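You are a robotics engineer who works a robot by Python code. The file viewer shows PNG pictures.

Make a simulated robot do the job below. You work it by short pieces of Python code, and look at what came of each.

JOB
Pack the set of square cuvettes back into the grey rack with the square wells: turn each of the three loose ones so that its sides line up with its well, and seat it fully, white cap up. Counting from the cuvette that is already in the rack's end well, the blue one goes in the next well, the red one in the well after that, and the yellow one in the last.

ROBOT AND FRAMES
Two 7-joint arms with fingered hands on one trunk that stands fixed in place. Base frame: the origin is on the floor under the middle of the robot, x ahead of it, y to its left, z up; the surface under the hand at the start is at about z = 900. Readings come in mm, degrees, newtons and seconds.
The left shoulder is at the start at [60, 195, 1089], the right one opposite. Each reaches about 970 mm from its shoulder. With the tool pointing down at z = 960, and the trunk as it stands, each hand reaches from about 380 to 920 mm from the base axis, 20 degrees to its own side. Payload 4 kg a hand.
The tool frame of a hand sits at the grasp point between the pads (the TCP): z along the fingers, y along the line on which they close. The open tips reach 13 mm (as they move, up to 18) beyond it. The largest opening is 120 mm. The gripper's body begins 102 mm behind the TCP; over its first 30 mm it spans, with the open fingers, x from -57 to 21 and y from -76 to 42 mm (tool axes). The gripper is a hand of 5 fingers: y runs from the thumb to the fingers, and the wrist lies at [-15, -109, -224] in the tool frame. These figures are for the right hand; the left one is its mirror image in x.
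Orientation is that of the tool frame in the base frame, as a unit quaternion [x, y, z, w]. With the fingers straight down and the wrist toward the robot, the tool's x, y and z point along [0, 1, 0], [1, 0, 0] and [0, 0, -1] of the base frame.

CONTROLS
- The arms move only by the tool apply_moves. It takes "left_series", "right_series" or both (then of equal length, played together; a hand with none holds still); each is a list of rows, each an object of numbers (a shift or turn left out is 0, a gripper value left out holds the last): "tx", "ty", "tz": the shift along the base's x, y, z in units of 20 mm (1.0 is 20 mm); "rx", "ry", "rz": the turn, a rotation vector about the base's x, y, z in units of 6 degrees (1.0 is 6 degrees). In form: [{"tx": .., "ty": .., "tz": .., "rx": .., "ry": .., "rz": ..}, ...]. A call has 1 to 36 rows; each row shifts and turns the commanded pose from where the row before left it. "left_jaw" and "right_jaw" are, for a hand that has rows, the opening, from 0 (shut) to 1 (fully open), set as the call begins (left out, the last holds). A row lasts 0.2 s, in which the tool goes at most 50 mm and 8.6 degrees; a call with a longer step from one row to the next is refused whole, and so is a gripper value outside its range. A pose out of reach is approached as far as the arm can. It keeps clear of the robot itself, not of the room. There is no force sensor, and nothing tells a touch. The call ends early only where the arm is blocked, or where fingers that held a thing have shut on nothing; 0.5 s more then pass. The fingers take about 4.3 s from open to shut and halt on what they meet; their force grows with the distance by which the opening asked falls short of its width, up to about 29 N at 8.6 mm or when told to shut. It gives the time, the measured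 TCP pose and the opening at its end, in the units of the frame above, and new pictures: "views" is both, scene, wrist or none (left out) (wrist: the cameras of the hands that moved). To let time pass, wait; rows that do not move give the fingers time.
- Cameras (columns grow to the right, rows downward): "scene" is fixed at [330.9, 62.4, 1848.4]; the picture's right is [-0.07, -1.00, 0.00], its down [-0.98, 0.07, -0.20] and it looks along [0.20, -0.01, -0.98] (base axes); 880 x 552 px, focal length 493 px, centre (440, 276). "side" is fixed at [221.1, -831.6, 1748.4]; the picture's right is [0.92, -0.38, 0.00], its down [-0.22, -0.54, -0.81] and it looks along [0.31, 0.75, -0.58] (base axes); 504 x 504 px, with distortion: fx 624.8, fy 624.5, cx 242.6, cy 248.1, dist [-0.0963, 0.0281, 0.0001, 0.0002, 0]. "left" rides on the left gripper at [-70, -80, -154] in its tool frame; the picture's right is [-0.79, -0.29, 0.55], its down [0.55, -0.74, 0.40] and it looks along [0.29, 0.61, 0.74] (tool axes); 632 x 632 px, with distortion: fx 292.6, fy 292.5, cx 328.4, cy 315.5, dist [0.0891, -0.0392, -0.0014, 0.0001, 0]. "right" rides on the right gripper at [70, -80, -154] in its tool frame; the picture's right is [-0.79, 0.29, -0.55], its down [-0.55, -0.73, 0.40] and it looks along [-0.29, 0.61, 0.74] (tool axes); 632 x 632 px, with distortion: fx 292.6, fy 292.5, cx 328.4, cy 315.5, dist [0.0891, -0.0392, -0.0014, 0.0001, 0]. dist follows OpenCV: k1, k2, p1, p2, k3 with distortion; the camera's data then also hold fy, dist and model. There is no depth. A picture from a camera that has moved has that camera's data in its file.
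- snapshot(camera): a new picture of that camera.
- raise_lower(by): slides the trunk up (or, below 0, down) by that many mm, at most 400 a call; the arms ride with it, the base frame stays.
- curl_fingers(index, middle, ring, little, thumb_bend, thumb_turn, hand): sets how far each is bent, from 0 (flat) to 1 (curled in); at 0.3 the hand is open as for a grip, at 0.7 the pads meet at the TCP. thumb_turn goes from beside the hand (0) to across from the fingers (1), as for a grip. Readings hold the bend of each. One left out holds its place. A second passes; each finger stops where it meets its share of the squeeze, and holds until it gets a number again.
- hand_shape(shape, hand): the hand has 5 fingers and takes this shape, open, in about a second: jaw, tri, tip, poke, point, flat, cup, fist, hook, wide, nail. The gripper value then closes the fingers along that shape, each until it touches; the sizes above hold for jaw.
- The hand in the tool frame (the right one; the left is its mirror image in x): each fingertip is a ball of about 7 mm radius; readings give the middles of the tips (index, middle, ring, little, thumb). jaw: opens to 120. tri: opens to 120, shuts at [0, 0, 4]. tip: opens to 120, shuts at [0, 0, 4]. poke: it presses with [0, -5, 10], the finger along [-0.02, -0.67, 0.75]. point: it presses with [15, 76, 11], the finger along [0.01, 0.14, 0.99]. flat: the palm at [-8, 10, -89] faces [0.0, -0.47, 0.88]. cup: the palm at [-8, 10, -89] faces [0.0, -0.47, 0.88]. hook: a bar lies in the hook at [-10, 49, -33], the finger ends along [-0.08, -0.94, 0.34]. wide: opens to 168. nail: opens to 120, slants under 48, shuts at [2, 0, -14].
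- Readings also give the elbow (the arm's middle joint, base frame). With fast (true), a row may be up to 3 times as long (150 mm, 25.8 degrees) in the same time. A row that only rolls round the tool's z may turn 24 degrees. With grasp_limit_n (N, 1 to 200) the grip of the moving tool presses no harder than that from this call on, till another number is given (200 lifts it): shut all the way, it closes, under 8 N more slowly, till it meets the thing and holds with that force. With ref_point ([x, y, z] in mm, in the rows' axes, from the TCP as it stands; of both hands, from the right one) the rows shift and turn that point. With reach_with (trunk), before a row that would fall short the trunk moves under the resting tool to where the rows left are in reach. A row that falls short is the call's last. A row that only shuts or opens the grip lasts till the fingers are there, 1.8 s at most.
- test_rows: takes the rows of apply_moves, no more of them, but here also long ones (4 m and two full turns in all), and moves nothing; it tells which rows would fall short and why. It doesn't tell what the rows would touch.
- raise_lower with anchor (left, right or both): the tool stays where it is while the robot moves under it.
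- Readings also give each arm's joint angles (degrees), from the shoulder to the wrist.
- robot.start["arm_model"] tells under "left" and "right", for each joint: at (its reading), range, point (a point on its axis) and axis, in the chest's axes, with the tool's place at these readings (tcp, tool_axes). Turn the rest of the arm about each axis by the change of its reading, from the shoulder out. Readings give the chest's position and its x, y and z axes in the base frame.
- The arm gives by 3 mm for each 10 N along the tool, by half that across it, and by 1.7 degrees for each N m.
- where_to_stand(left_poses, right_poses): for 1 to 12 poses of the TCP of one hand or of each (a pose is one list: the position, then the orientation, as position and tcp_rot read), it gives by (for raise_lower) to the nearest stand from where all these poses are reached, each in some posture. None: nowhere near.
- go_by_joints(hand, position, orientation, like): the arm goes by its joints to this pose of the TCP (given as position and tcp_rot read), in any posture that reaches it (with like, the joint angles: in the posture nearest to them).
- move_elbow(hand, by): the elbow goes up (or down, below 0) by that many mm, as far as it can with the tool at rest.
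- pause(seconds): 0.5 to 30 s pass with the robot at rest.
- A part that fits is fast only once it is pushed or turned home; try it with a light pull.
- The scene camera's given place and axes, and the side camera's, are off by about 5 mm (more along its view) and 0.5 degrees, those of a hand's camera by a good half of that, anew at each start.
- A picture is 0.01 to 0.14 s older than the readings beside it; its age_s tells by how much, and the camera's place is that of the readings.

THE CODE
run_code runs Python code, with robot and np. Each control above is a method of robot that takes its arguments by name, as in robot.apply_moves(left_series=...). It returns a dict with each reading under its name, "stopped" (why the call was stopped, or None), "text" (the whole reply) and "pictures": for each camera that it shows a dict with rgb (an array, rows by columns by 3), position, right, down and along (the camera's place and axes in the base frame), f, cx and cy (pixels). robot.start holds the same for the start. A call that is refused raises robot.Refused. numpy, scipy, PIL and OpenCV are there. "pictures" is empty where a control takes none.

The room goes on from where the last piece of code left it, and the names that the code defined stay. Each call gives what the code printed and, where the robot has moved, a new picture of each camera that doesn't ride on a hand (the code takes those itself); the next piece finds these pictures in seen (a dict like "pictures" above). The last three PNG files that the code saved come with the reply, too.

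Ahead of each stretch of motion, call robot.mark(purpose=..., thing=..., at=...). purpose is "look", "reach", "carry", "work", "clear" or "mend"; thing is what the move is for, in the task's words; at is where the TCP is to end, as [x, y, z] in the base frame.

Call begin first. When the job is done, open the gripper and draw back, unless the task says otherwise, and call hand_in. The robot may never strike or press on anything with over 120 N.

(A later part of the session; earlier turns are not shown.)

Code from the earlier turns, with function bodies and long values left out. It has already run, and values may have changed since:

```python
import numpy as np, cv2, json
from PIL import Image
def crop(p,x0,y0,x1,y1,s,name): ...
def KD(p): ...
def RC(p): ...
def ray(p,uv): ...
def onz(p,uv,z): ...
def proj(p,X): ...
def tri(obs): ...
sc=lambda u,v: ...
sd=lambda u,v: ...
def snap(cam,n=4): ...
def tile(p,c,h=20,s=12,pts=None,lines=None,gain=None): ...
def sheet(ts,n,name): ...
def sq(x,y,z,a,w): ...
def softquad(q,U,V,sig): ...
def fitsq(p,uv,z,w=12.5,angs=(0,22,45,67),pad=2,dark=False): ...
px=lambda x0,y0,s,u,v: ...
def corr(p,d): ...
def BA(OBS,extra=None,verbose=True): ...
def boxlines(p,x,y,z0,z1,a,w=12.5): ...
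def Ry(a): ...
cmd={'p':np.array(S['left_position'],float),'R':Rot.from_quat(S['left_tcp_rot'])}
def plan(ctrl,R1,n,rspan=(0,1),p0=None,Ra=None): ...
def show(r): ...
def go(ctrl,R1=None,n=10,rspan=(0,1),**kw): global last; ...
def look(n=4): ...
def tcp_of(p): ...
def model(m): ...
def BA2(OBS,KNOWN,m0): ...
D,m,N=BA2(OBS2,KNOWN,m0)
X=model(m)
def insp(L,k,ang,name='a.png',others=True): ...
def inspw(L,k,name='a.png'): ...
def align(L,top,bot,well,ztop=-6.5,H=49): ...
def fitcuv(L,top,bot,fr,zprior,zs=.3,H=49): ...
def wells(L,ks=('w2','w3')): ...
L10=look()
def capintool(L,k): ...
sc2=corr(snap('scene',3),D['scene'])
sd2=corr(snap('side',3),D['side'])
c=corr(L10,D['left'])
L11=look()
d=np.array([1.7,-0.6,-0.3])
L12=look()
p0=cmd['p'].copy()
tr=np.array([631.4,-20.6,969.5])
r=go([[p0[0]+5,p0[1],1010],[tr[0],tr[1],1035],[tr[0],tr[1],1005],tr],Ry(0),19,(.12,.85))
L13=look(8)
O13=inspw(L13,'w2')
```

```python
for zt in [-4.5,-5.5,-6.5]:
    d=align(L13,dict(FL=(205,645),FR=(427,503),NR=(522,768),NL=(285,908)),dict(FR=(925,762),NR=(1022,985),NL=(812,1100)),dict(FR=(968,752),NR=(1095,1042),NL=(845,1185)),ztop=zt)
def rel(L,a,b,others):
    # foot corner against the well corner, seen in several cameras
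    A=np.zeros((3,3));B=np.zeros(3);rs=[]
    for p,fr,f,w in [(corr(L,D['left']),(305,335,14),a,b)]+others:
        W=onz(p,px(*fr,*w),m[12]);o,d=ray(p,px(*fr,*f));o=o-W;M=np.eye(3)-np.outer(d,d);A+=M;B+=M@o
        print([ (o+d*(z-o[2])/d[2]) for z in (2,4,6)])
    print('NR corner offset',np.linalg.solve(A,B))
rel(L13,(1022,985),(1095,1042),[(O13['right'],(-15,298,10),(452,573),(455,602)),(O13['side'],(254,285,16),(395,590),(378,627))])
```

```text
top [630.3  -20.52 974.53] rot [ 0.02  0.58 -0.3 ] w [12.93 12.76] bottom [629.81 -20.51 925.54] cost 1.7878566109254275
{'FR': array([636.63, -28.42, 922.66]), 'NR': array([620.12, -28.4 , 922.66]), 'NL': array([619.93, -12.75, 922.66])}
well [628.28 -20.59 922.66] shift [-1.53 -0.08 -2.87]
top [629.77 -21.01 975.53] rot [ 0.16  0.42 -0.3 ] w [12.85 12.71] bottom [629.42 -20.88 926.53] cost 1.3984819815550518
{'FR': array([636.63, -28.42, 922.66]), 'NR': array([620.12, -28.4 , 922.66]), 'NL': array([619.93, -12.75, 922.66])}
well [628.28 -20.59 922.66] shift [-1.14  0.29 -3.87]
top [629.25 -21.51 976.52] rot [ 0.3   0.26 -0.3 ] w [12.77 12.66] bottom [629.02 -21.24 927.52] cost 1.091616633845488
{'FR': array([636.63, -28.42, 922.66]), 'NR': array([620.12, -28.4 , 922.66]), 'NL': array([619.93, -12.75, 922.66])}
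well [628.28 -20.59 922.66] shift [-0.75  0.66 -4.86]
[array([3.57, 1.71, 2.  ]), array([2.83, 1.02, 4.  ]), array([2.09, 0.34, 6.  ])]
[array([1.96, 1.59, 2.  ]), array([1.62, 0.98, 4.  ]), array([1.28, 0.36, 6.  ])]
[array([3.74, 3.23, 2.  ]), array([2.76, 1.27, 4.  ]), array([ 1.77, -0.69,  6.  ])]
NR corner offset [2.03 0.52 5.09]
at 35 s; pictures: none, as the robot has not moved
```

```python
b=cmd['p']+[-0.8,0.6,0]
r=go([b+[0,0,-.5],b+[0,0,-1.5],b+[0,0,-9]],n=7)
L14=look(6);O14=inspw(L14,'w2');wells(L14,['w3'])
```

```text
t 37.3 stopped None pos [630.8, -19.5, 963.0] rot [ 0.24 -0.41 -0.16] open 8.0 
 tips [[-0.5, 9.2, 5.5], [7.7, -5.0, -69.7], [24.0, -5.5, -78.2], [37.7, -7.3, -83.8], [0.0, -12.6, 2.4]] bend [0.68, 1.0, 1.0, 1.0, 0.66, 1.0] 
 q [-67.7, 53.9, -49.7, 100.9, 4.0, 16.3, 29.5] elbow [199.5, 10.5, 1354.6] cmd [630.6 -20.  960.5]
cam tcp [628.91 -21.11 961.97] [ 0.1  -0.25 -0.2 ]
{'w3': array([628.05, -60.34,   0.04,  16.87,   0.22])}
at 37 s; pictures: scene, side, a.png, b.png
```

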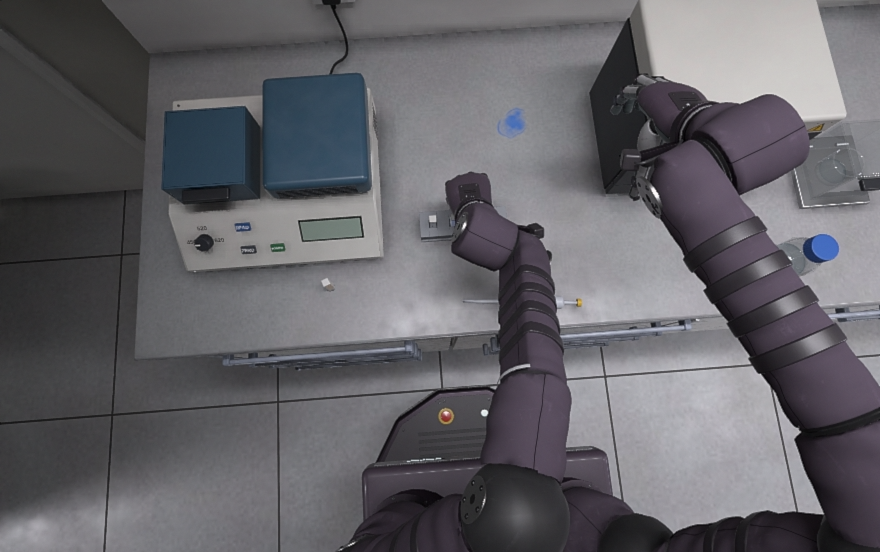

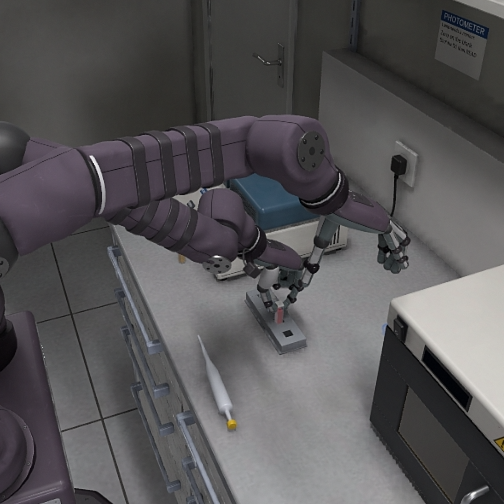

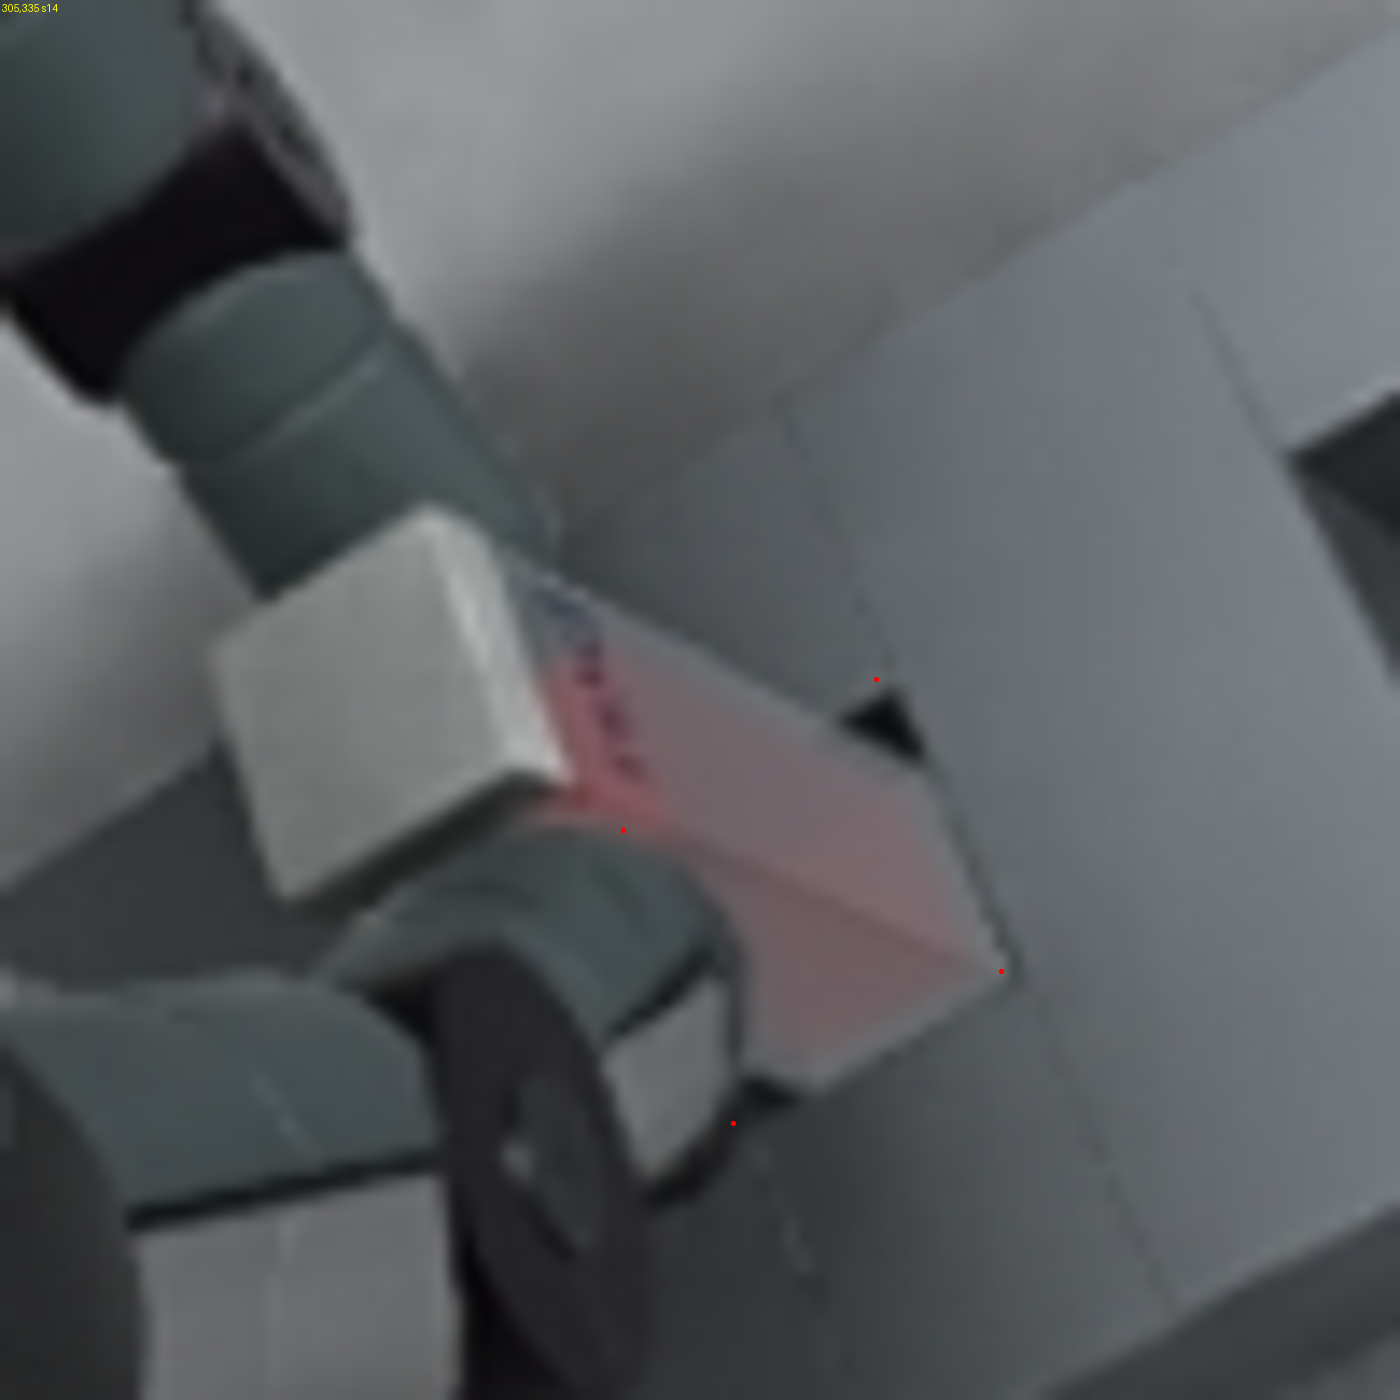

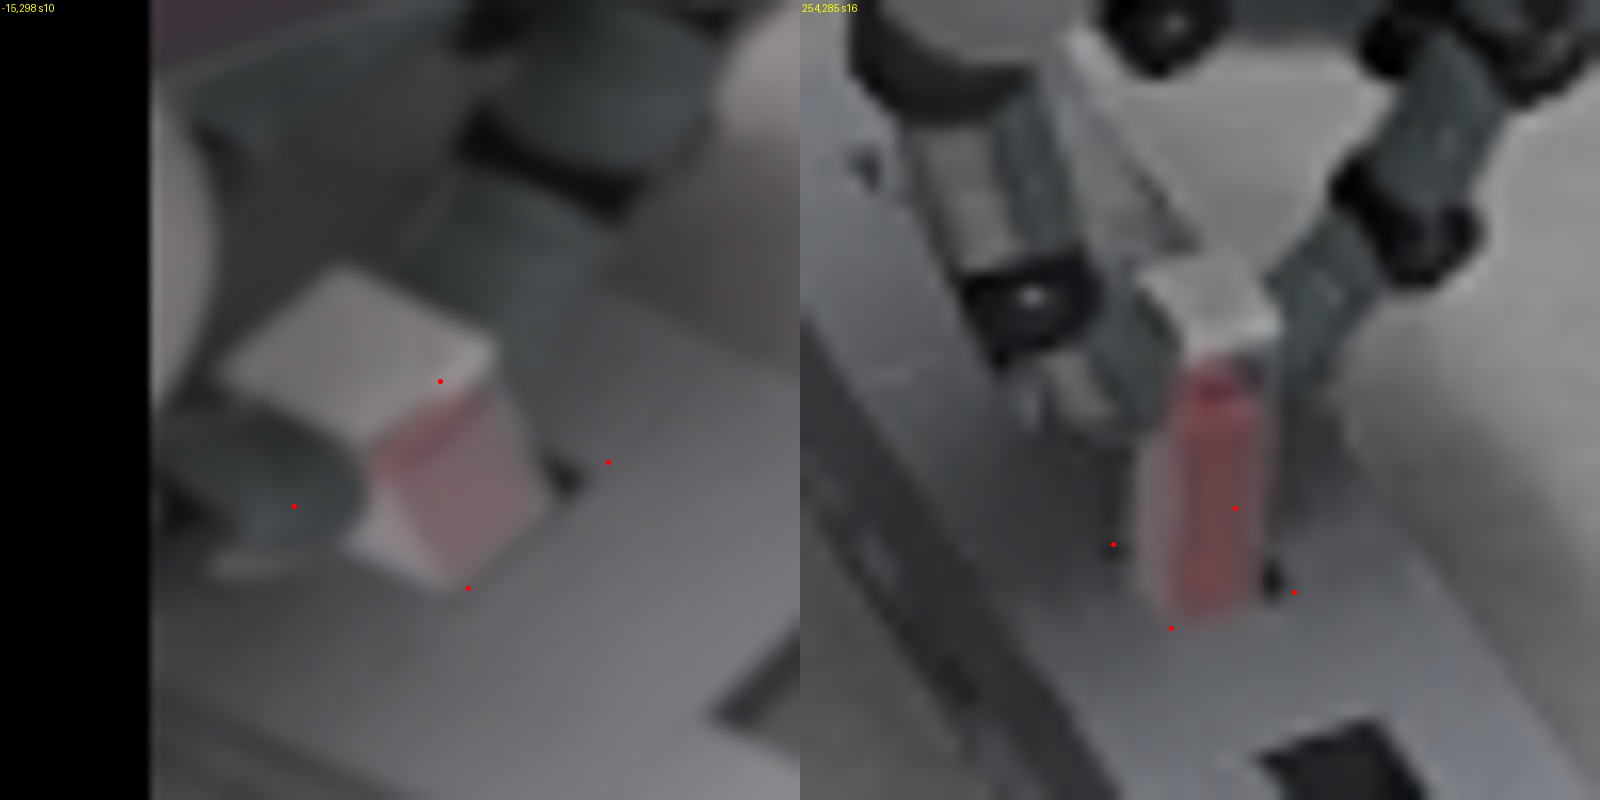

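```python
r=go([cmd['p']+[0.6,0,-15]],n=6)
L15=look(4);tile(L15,(355,385),50,10).save('c.png')
robot.mark(purpose='clear',thing='red cuvette',at=[631,-20,1000])
r=robot.apply_moves(left_series=[{}],left_jaw=0.27);last=r;show(r)
L16=look(4);O16=inspw(L16,'w2');wells(L16,['w3'])
p0=cmd['p'].copy();tr=np.array([524.8,269.3,978])
ctrl=[[p0[0],p0[1],1015],[p0[0]-20,p0[1],1050],[tr[0]-15,tr[1]-10,1050],[tr[0],tr[1],1015],tr]
rows,Q=plan(ctrl,Ry(21.7),19,(.2,.9));print(Q)
print(robot.test_rows(left_series=rows+[{'tz':-36/20}])['text'])
```

```text
t 38.8 stopped None pos [631.4, -20.0, 946.0] rot [ 0.16 -0.49 -0.24] open 8.1 
 tips [[-0.5, 9.2, 5.5], [7.7, -5.0, -69.7], [24.0, -5.5, -78.2], [37.7, -7.3, -83.8], [0.0, -12.6, 2.4]] bend [0.68, 1.0, 1.0, 1.0, 0.66, 1.0] 
 q [-67.0, 55.2, -49.0, 101.3, 4.6, 14.5, 29.7] elbow [206.3, 5.8, 1349.4] cmd [631.2 -20.  945.5]
t 40.0 stopped None pos [629.4, -20.9, 946.2] rot [ 0.24 -0.41 -0.16] open 33.4 
 tips [[0.6, 24.6, 5.3], [7.9, -7.2, -56.7], [23.8, -10.2, -66.8], [36.9, -9.3, -74.1], [0.4, -24.5, 2.9]] bend [0.59, 0.93, 0.96, 0.96, 0.58, 1.0] 
 q [-67.0, 55.3, -49.0, 101.3, 4.6, 14.4, 29.7] elbow [210.2, 6.3, 1348.1] cmd [631.2 -20.  945.5]
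cam tcp [630.12 -20.89 946.29] [ 0.05 -0.31 -0.15]
{'w3': array([629.4 , -59.46,   0.12,  16.94,   0.2 ])}
[[ 631.2   -20.    945.5 ]
 [ 631.1   -19.97  952.84]
 [ 630.43  -19.51  964.42]
 [ 628.18  -16.91  979.37]
 [ 623.08   -8.96  995.32]
 [ 615.26    5.7  1008.68]
 [ 606.01   25.15 1018.39]
 [ 596.16   47.57 1025.18]
 [ 586.12   71.86 1029.72]
 [ 576.15   97.27 1032.44]
 [ 566.46  123.18 1033.57]
 [ 557.25  149.02 1033.26]
 [ 548.71  174.24 1031.55]
 [ 541.04  198.27 1028.39]
 [ 534.46  220.5  1023.66]
 [ 529.24  240.16 1017.05]
 [ 525.77  256.03 1008.01]
 [ 524.46  265.87  996.44]
 [ 524.64  268.99  985.33]
 [ 524.8   269.3   978.  ]]
every row is in reach
left fingertips at the last pose, as now bent (base frame): [[546.0, 278.0, 938.0], [514.0, 274.0, 1000.0], [506.0, 288.0, 1010.0], [501.0, 300.0, 1017.0], [502.0, 261.0, 940.0]]
at 40 s; pictures: scene, side, c.png, a.png, b.png
```

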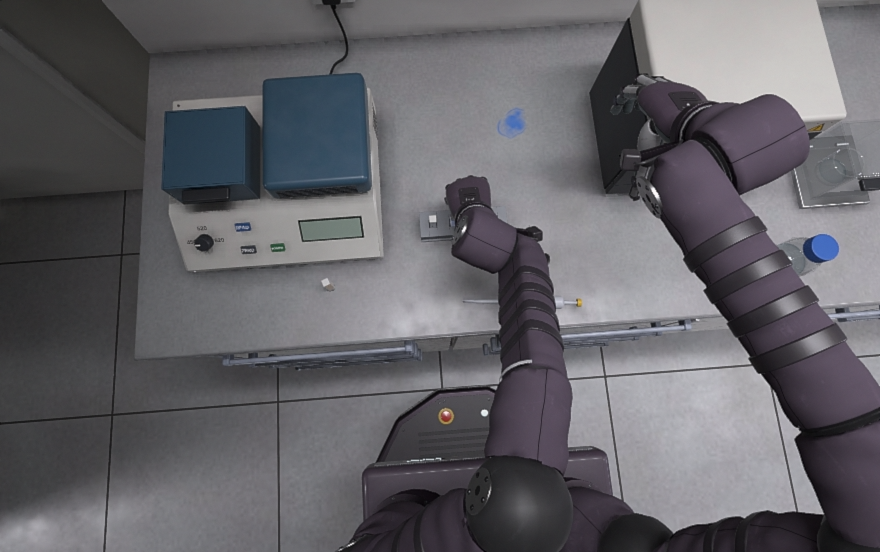

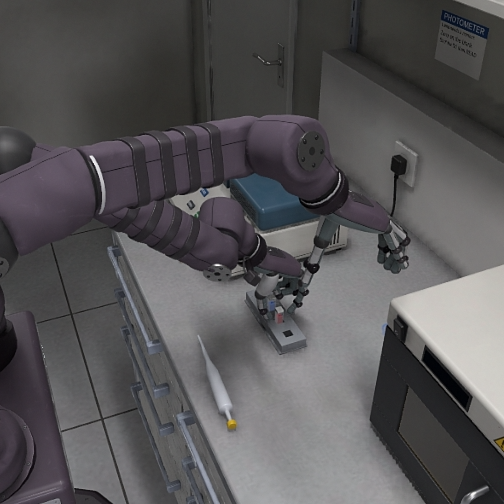

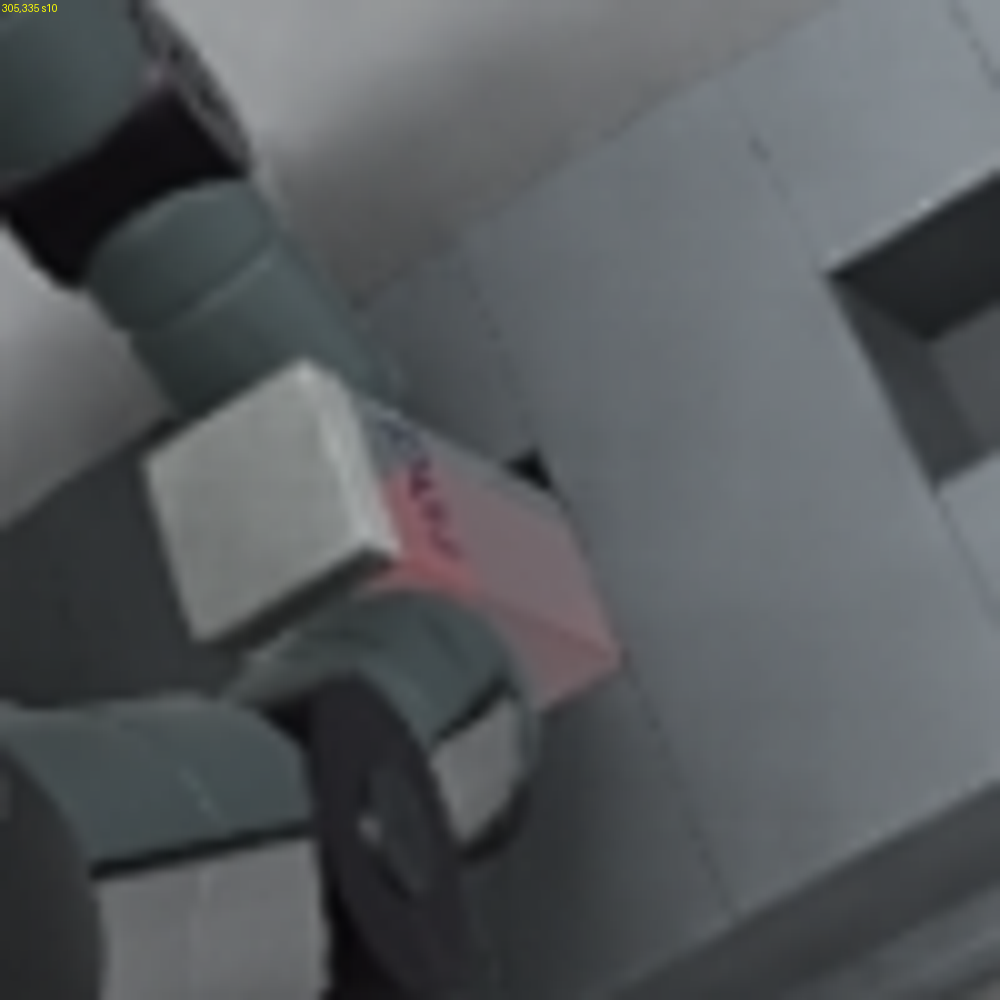

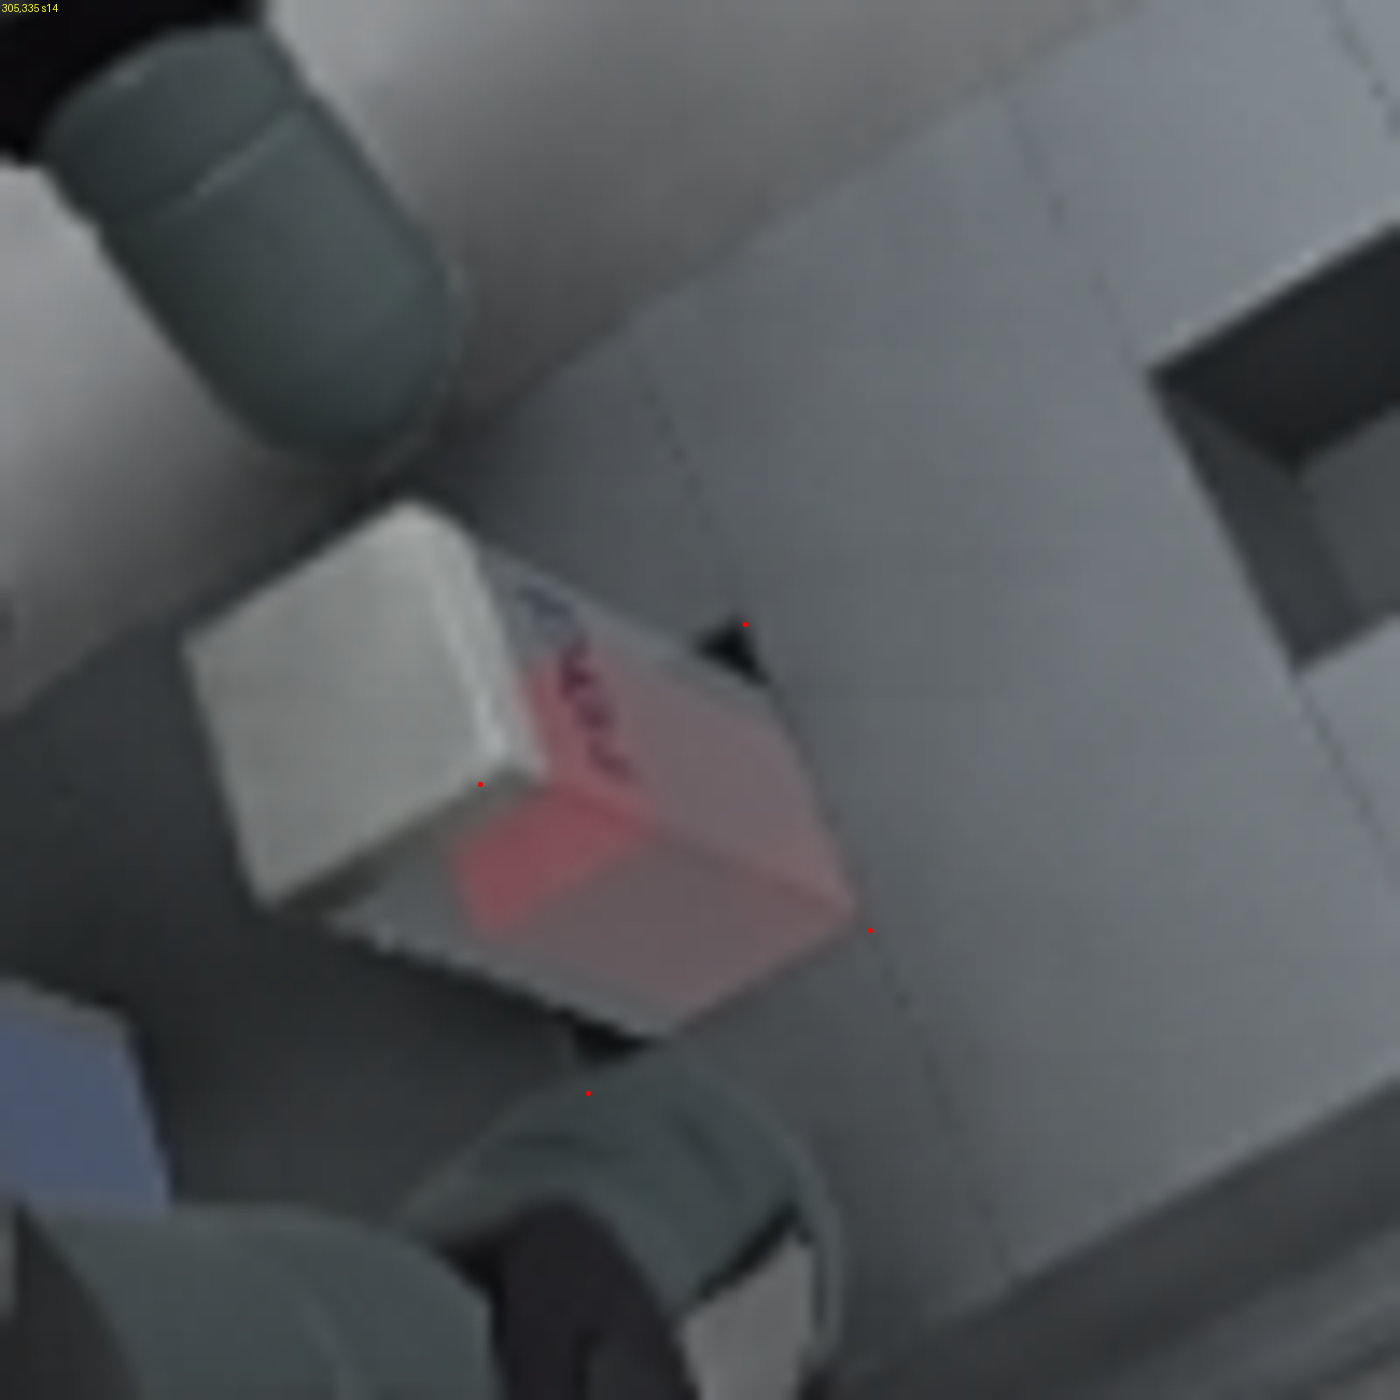

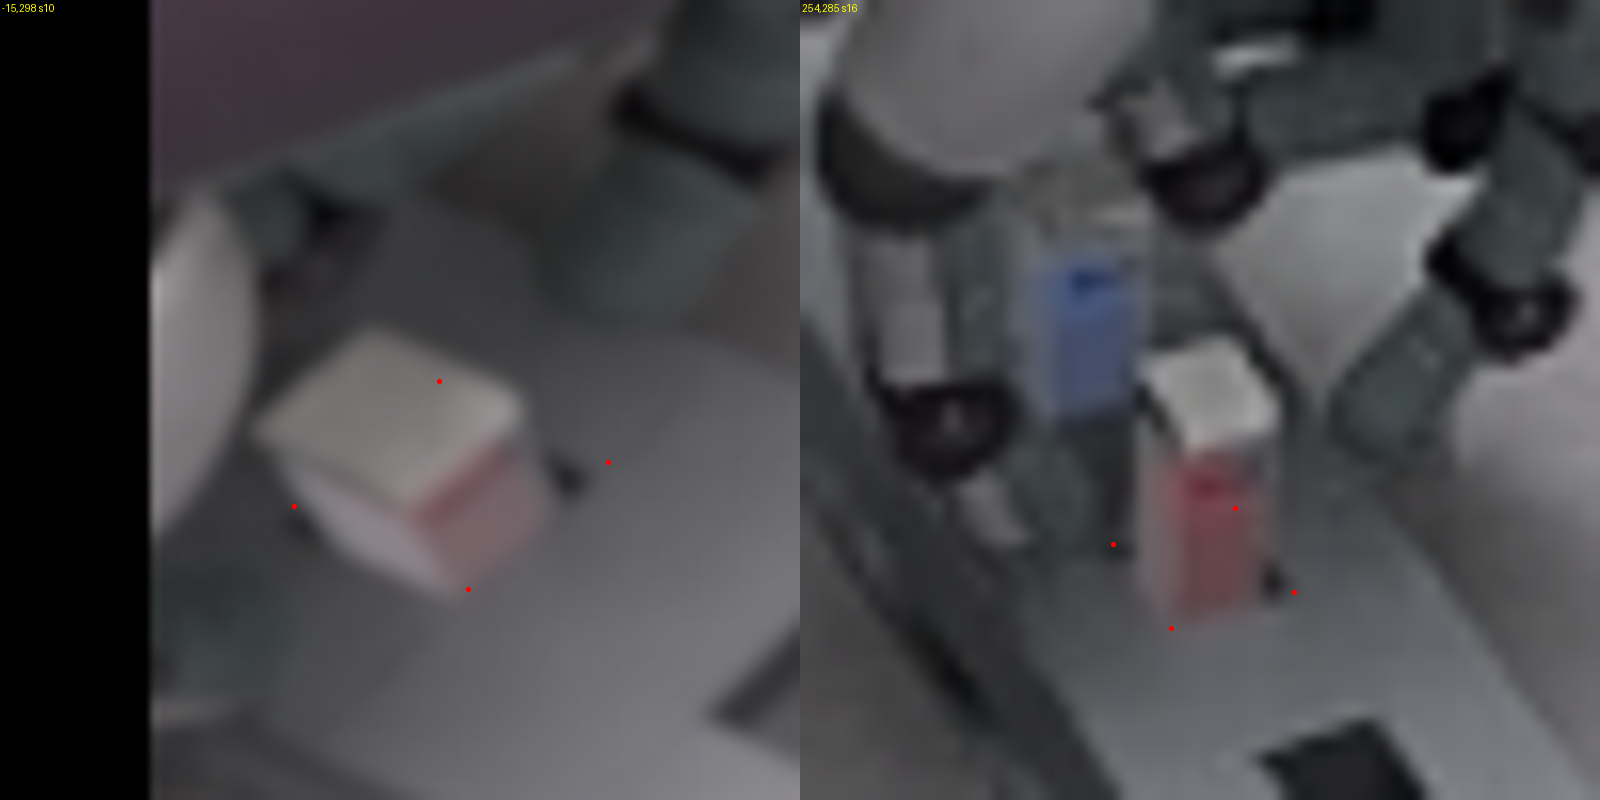

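```python
robot.mark(purpose='reach',thing='yellow cuvette',at=[523.5,269,942.5])
r=go(ctrl,Ry(21.7),19,(.2,.9))
L17=look();insp(L17,'yel',21.7,others=['side']);capintool(L17,'yel')
Image.fromarray(L17['rgb']).resize((1264,1264),Image.BICUBIC).save('c.png')
```

```text
t 44.7 stopped None pos [525.3, 268.0, 978.1] rot [ 0.08 -0.24 21.6 ] open 33.5 
 tips [[0.6, 24.6, 5.3], [8.0, -7.4, -56.4], [24.3, -10.1, -66.3], [37.6, -10.6, -72.9], [0.4, -24.5, 2.9]] bend [0.59, 0.93, 0.95, 0.96, 0.58, 1.0] 
 q [-73.2, 35.8, -77.8, 129.1, 1.3, 6.8, 23.3] elbow [157.1, 110.3, 1418.7] cmd [524.8 269.3 978. ]
cam tcp [524.18 267.59 979.52] [-0.02 -0.22 21.61]
[522.15 267.51  21.91  14.05   0.83] [358.82 397.96] 11.718612419274917 in tool [ 0.71 -2.04 31.3 ]
at 45 s; pictures: scene, side, a.png, c.png
```

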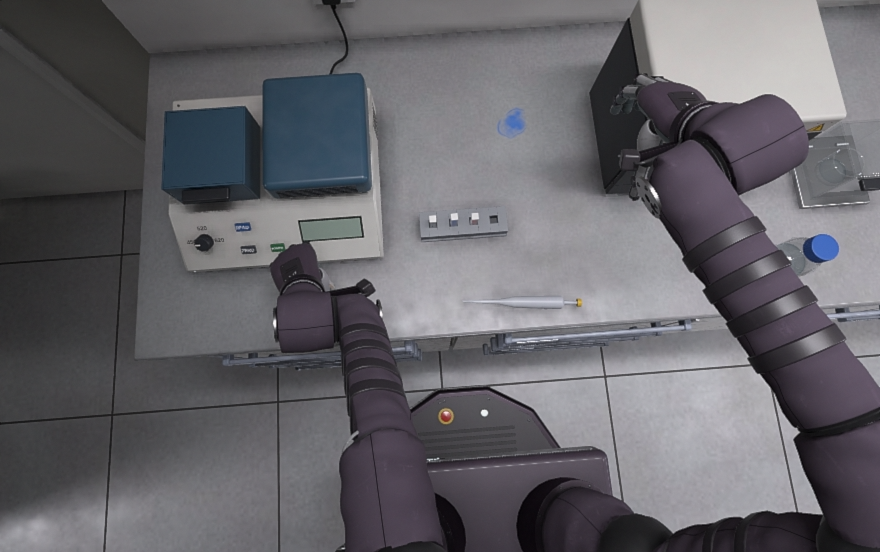

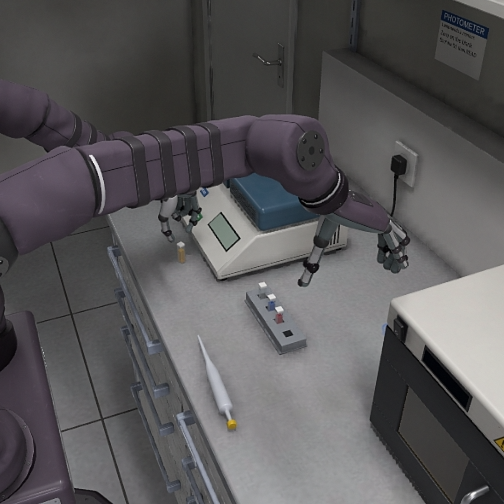

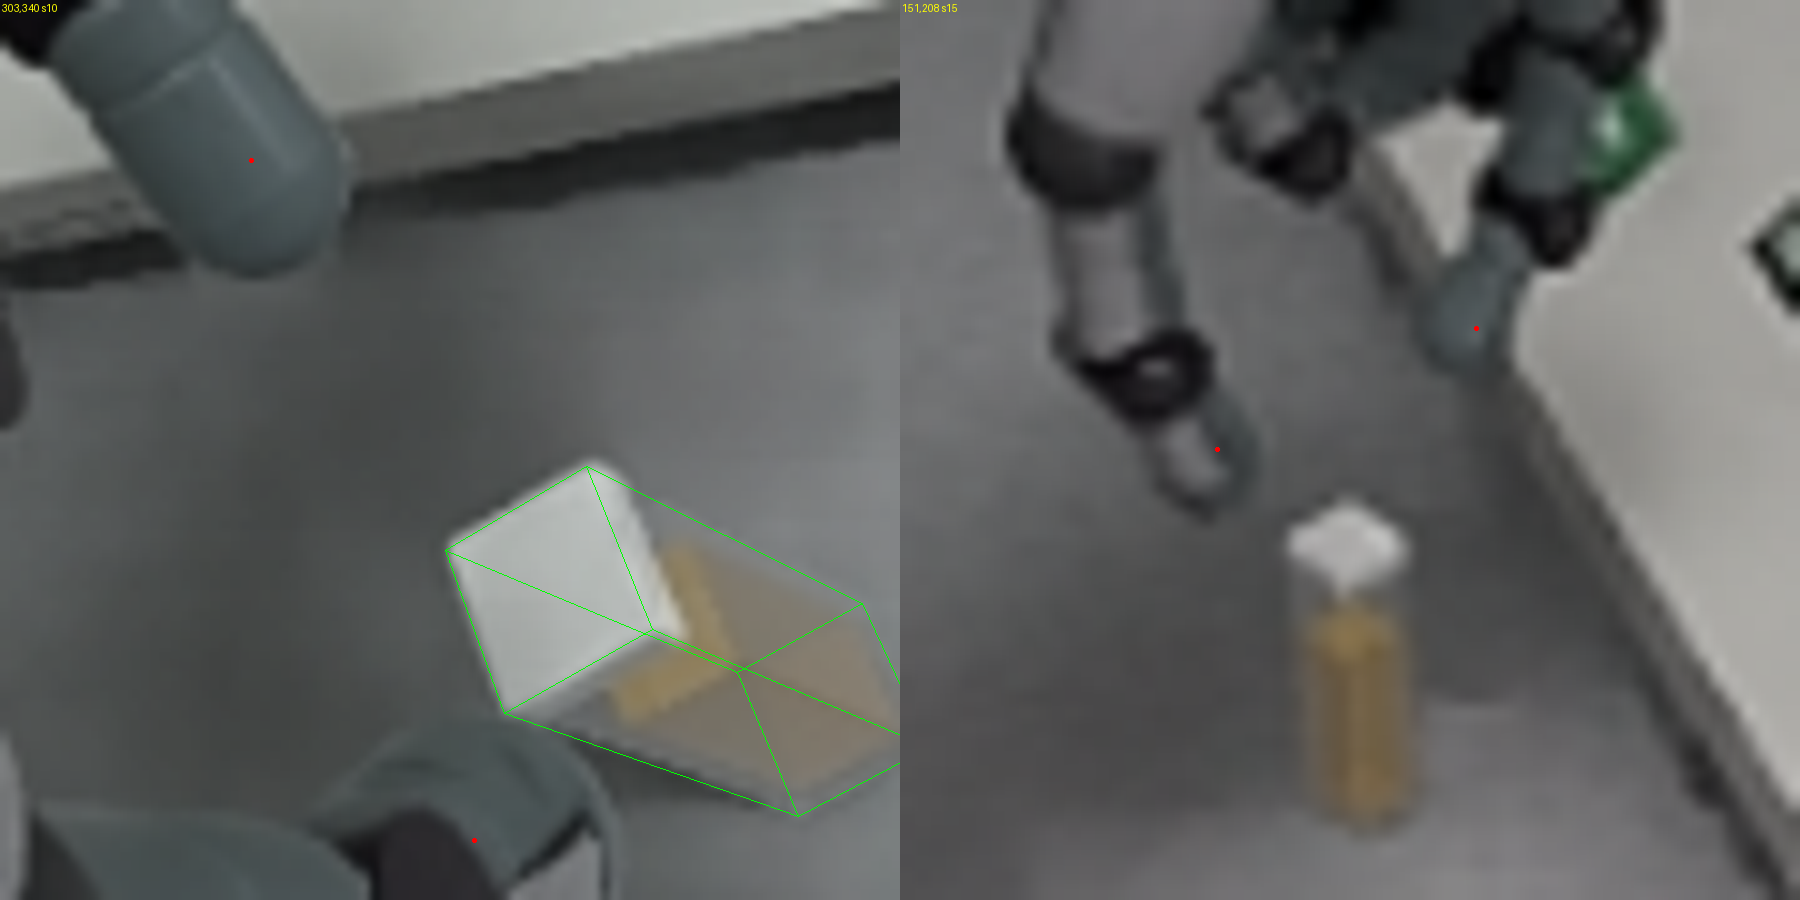

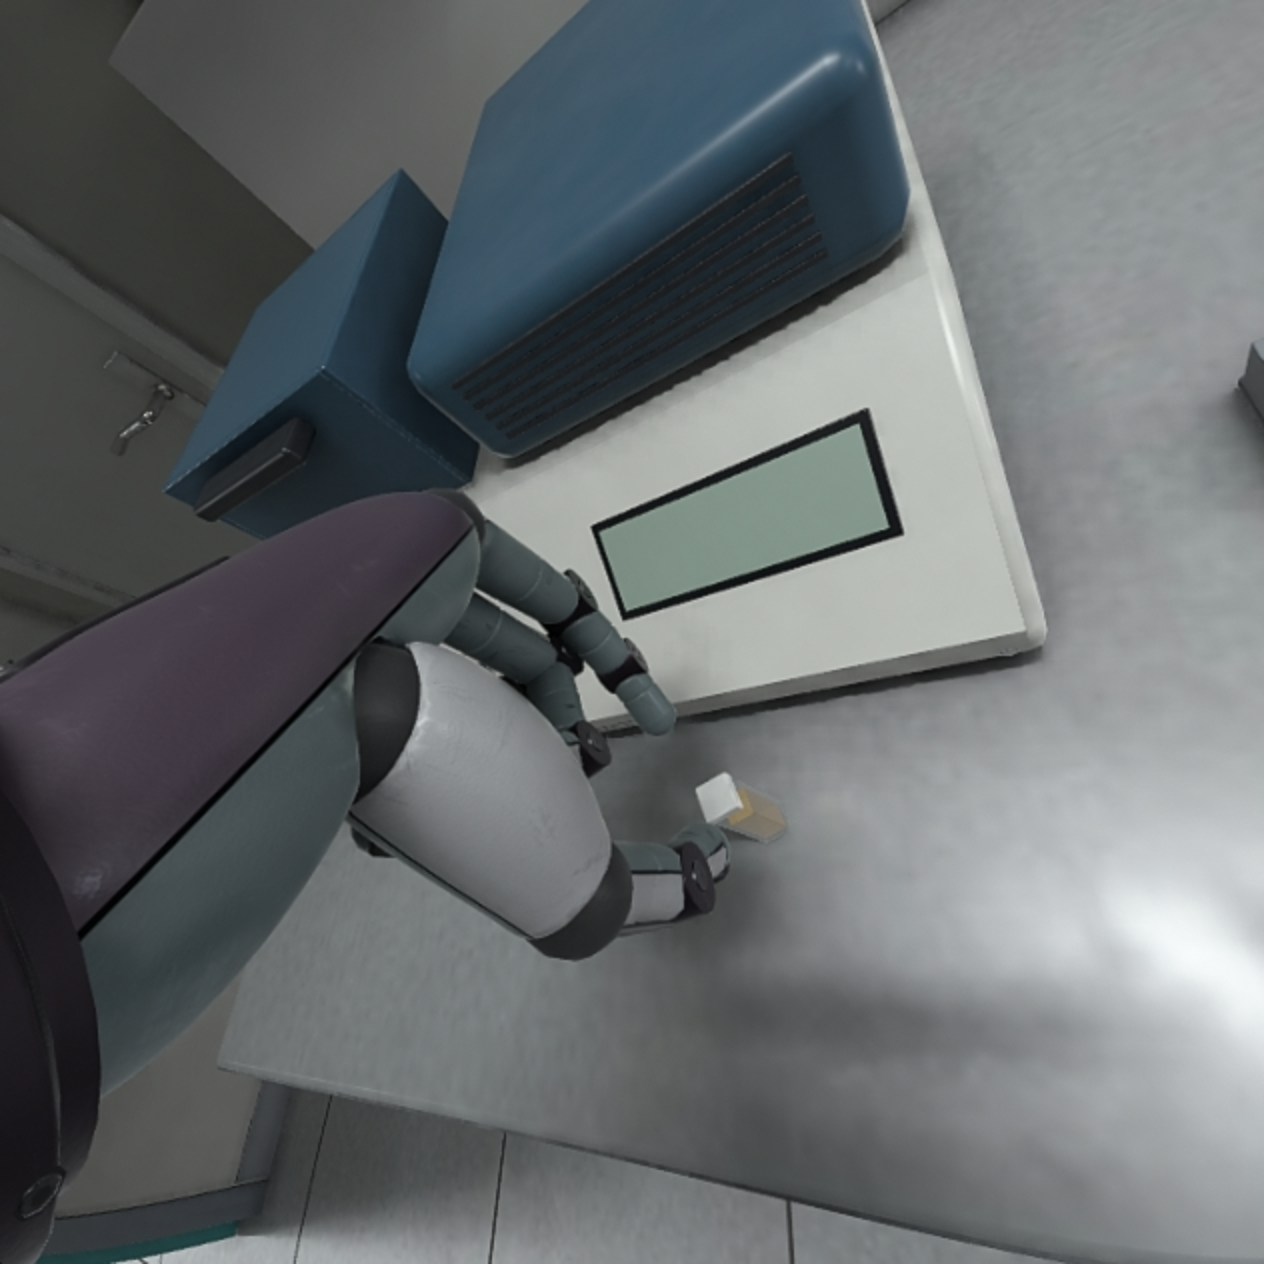

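```python
b=cmd['p']+[-1.0,0.7,0]
r=go([b+[0,0,-12],b+[0,0,-36.3]],n=7)
L18=look();insp(L18,'yel',21.7,others=['side']);capintool(L18,'yel')
```

```text
t 46.5 stopped None pos [522.8, 269.8, 943.1] rot [ 0.16 -0.16 21.6 ] open 33.5 
 tips [[0.6, 24.6, 5.3], [8.0, -7.4, -56.4], [24.3, -10.1, -66.3], [37.6, -10.6, -72.9], [0.4, -24.5, 2.9]] bend [0.59, 0.93, 0.95, 0.96, 0.58, 1.0] 
 q [-66.3, 37.7, -71.5, 130.7, 2.6, 0.7, 23.2] elbow [182.2, 108.1, 1407.3] cmd [523.8 270.  941.7]
cam tcp [523.71 269.59 942.71] [-0.04 -0.06 21.66]
[522.5  266.28  21.88  14.03   1.07] [334.85 383.87] 16.308582979151495 in tool [-2.63 -2.34 -5.5 ]
at 47 s; pictures: scene, side, a.png
```

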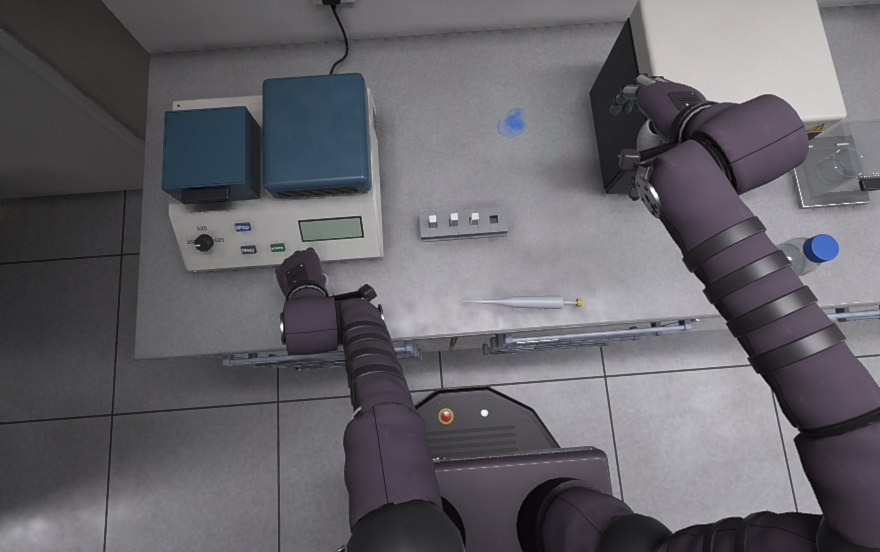

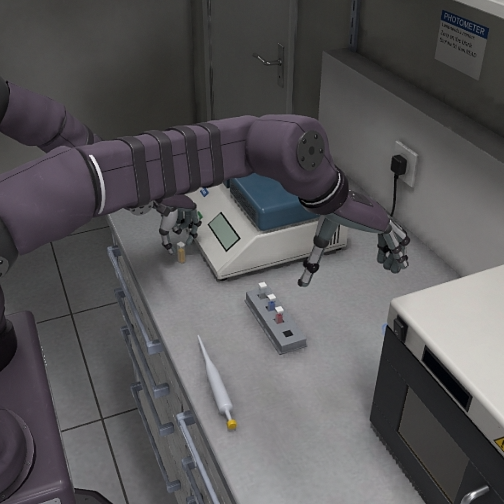

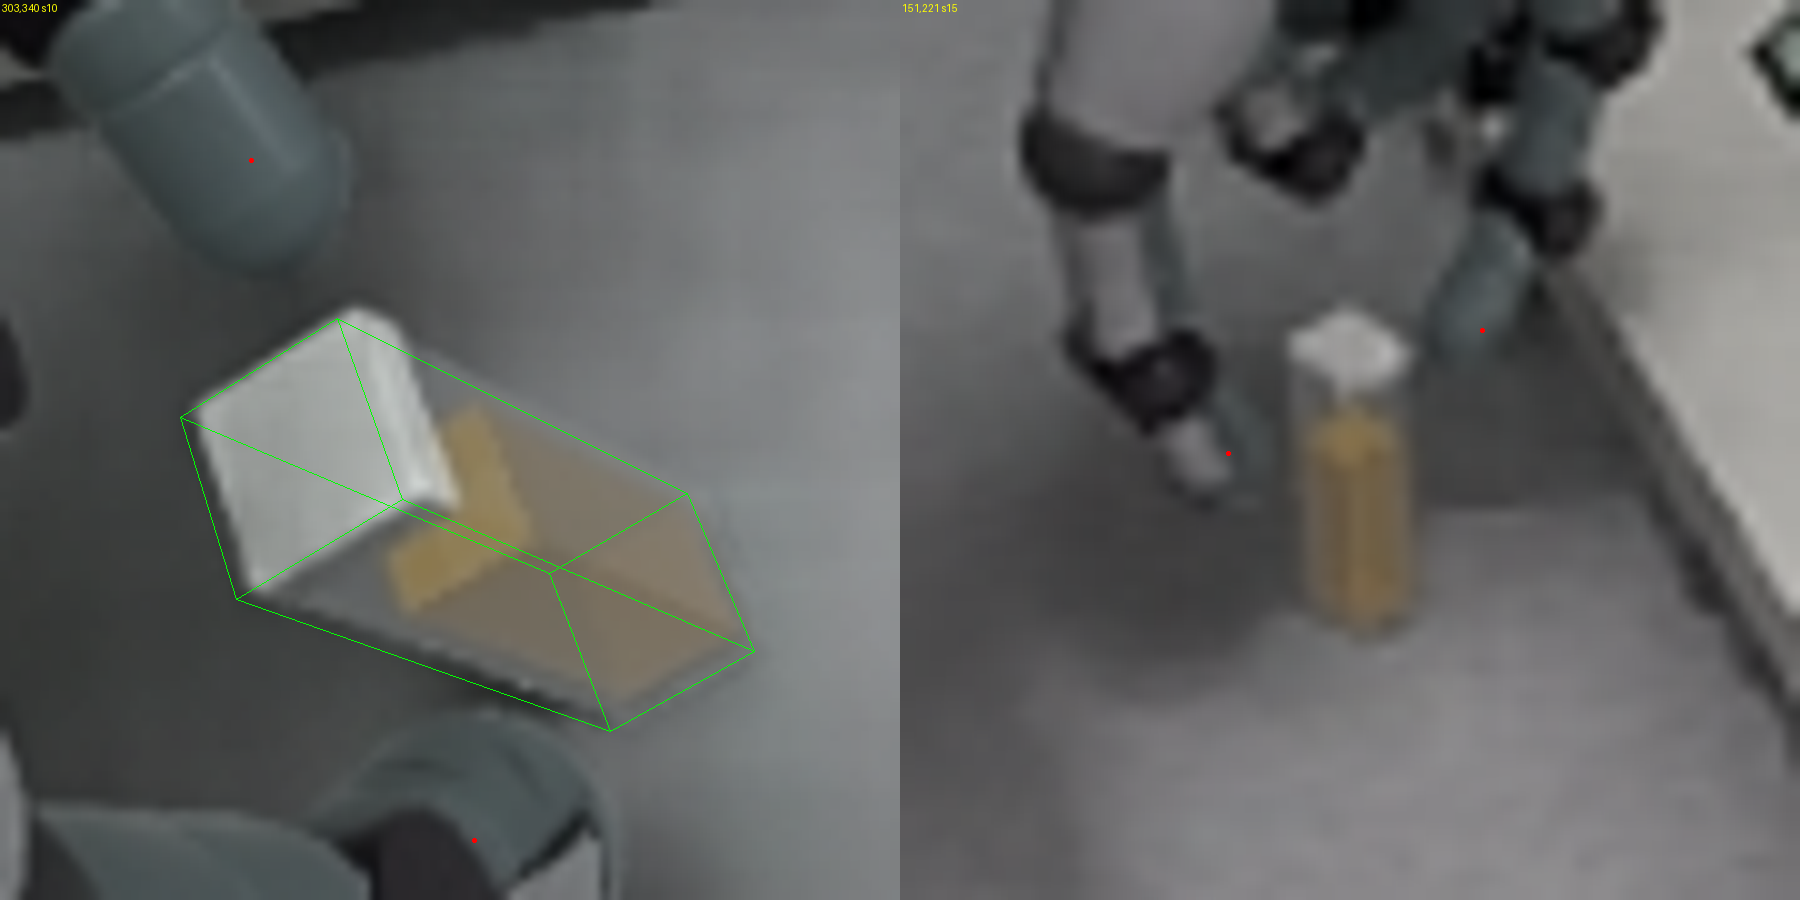

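```python
d=np.array([0.5,-1.4,-0.3])
r=robot.apply_moves(left_series=[dict(tx=d[0]/20,ty=d[1]/20,tz=d[2]/20)]+[{}]*6,left_jaw=0,grasp_limit_n=7);last=r;cmd['p']=cmd['p']+d;show(r)
L19=look();insp(L19,'yel',21.7,others=['side'])
p0=cmd['p'].copy();tr=np.array([631.0,-60.0,969.0])
ctrl=[[p0[0],p0[1],1015],[p0[0]-5,150,1040],[tr[0]-20,tr[1]-10,1045],[tr[0],tr[1],1005],tr]
rows,Q=plan(ctrl,Ry(0),22,(.12,.85));print(Q)
print(robot.test_rows(left_series=rows+[{'tz':-24/20}])['text'])
```

```text
t 48.5 stopped None pos [524.7, 269.2, 943.1] rot [ 0.08 -0.24 21.6 ] open 6.1 
 tips [[0.6, 8.7, 5.3], [8.0, -6.6, -65.0], [23.6, -9.1, -74.0], [37.2, -9.4, -80.0], [0.5, -14.1, 4.3]] bend [0.68, 0.98, 1.0, 1.0, 0.66, 1.0] 
 q [-66.2, 37.9, -71.2, 130.5, 2.8, 0.7, 23.4] elbow [185.1, 109.4, 1408.8] cmd [524.3 268.6 941.4]
cam tcp [524.46 268.41 942.46] [-0.07 -0.31 21.61]
[[ 524.3   268.6   941.4 ]
 [ 524.29  268.21  947.94]
 [ 524.29  265.98  957.71]
 [ 524.5   260.12  969.47]
 [ 525.3   249.57  981.39]
 [ 527.01  234.72  992.1 ]
 [ 529.75  216.56 1001.19]
 [ 533.53  195.96 1008.69]
 [ 538.29  173.61 1014.75]
 [ 543.98  150.05 1019.5 ]
 [ 550.49  125.76 1023.04]
 [ 557.72  101.17 1025.42]
 [ 565.56   76.68 1026.68]
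 [ 573.89   52.69 1026.8 ]
 [ 582.58   29.6  1025.76]
 [ 591.48    7.81 1023.45]
 [ 600.43  -12.22 1019.73]
 [ 609.22  -29.93 1014.34]
 [ 617.51  -44.52 1006.83]
 [ 624.56  -54.66  996.82]
 [ 629.02  -59.21  985.38]
 [ 630.71  -60.02  975.54]
 [ 631.    -60.    969.  ]]
every row is in reach
left fingertips at the last pose, as now bent (base frame): [[638.0, -60.0, 942.0], [623.0, -52.0, 1012.0], [621.0, -36.0, 1021.0], [621.0, -22.0, 1027.0], [616.0, -60.0, 943.0]]
at 49 s; pictures: scene, side, a.png
```

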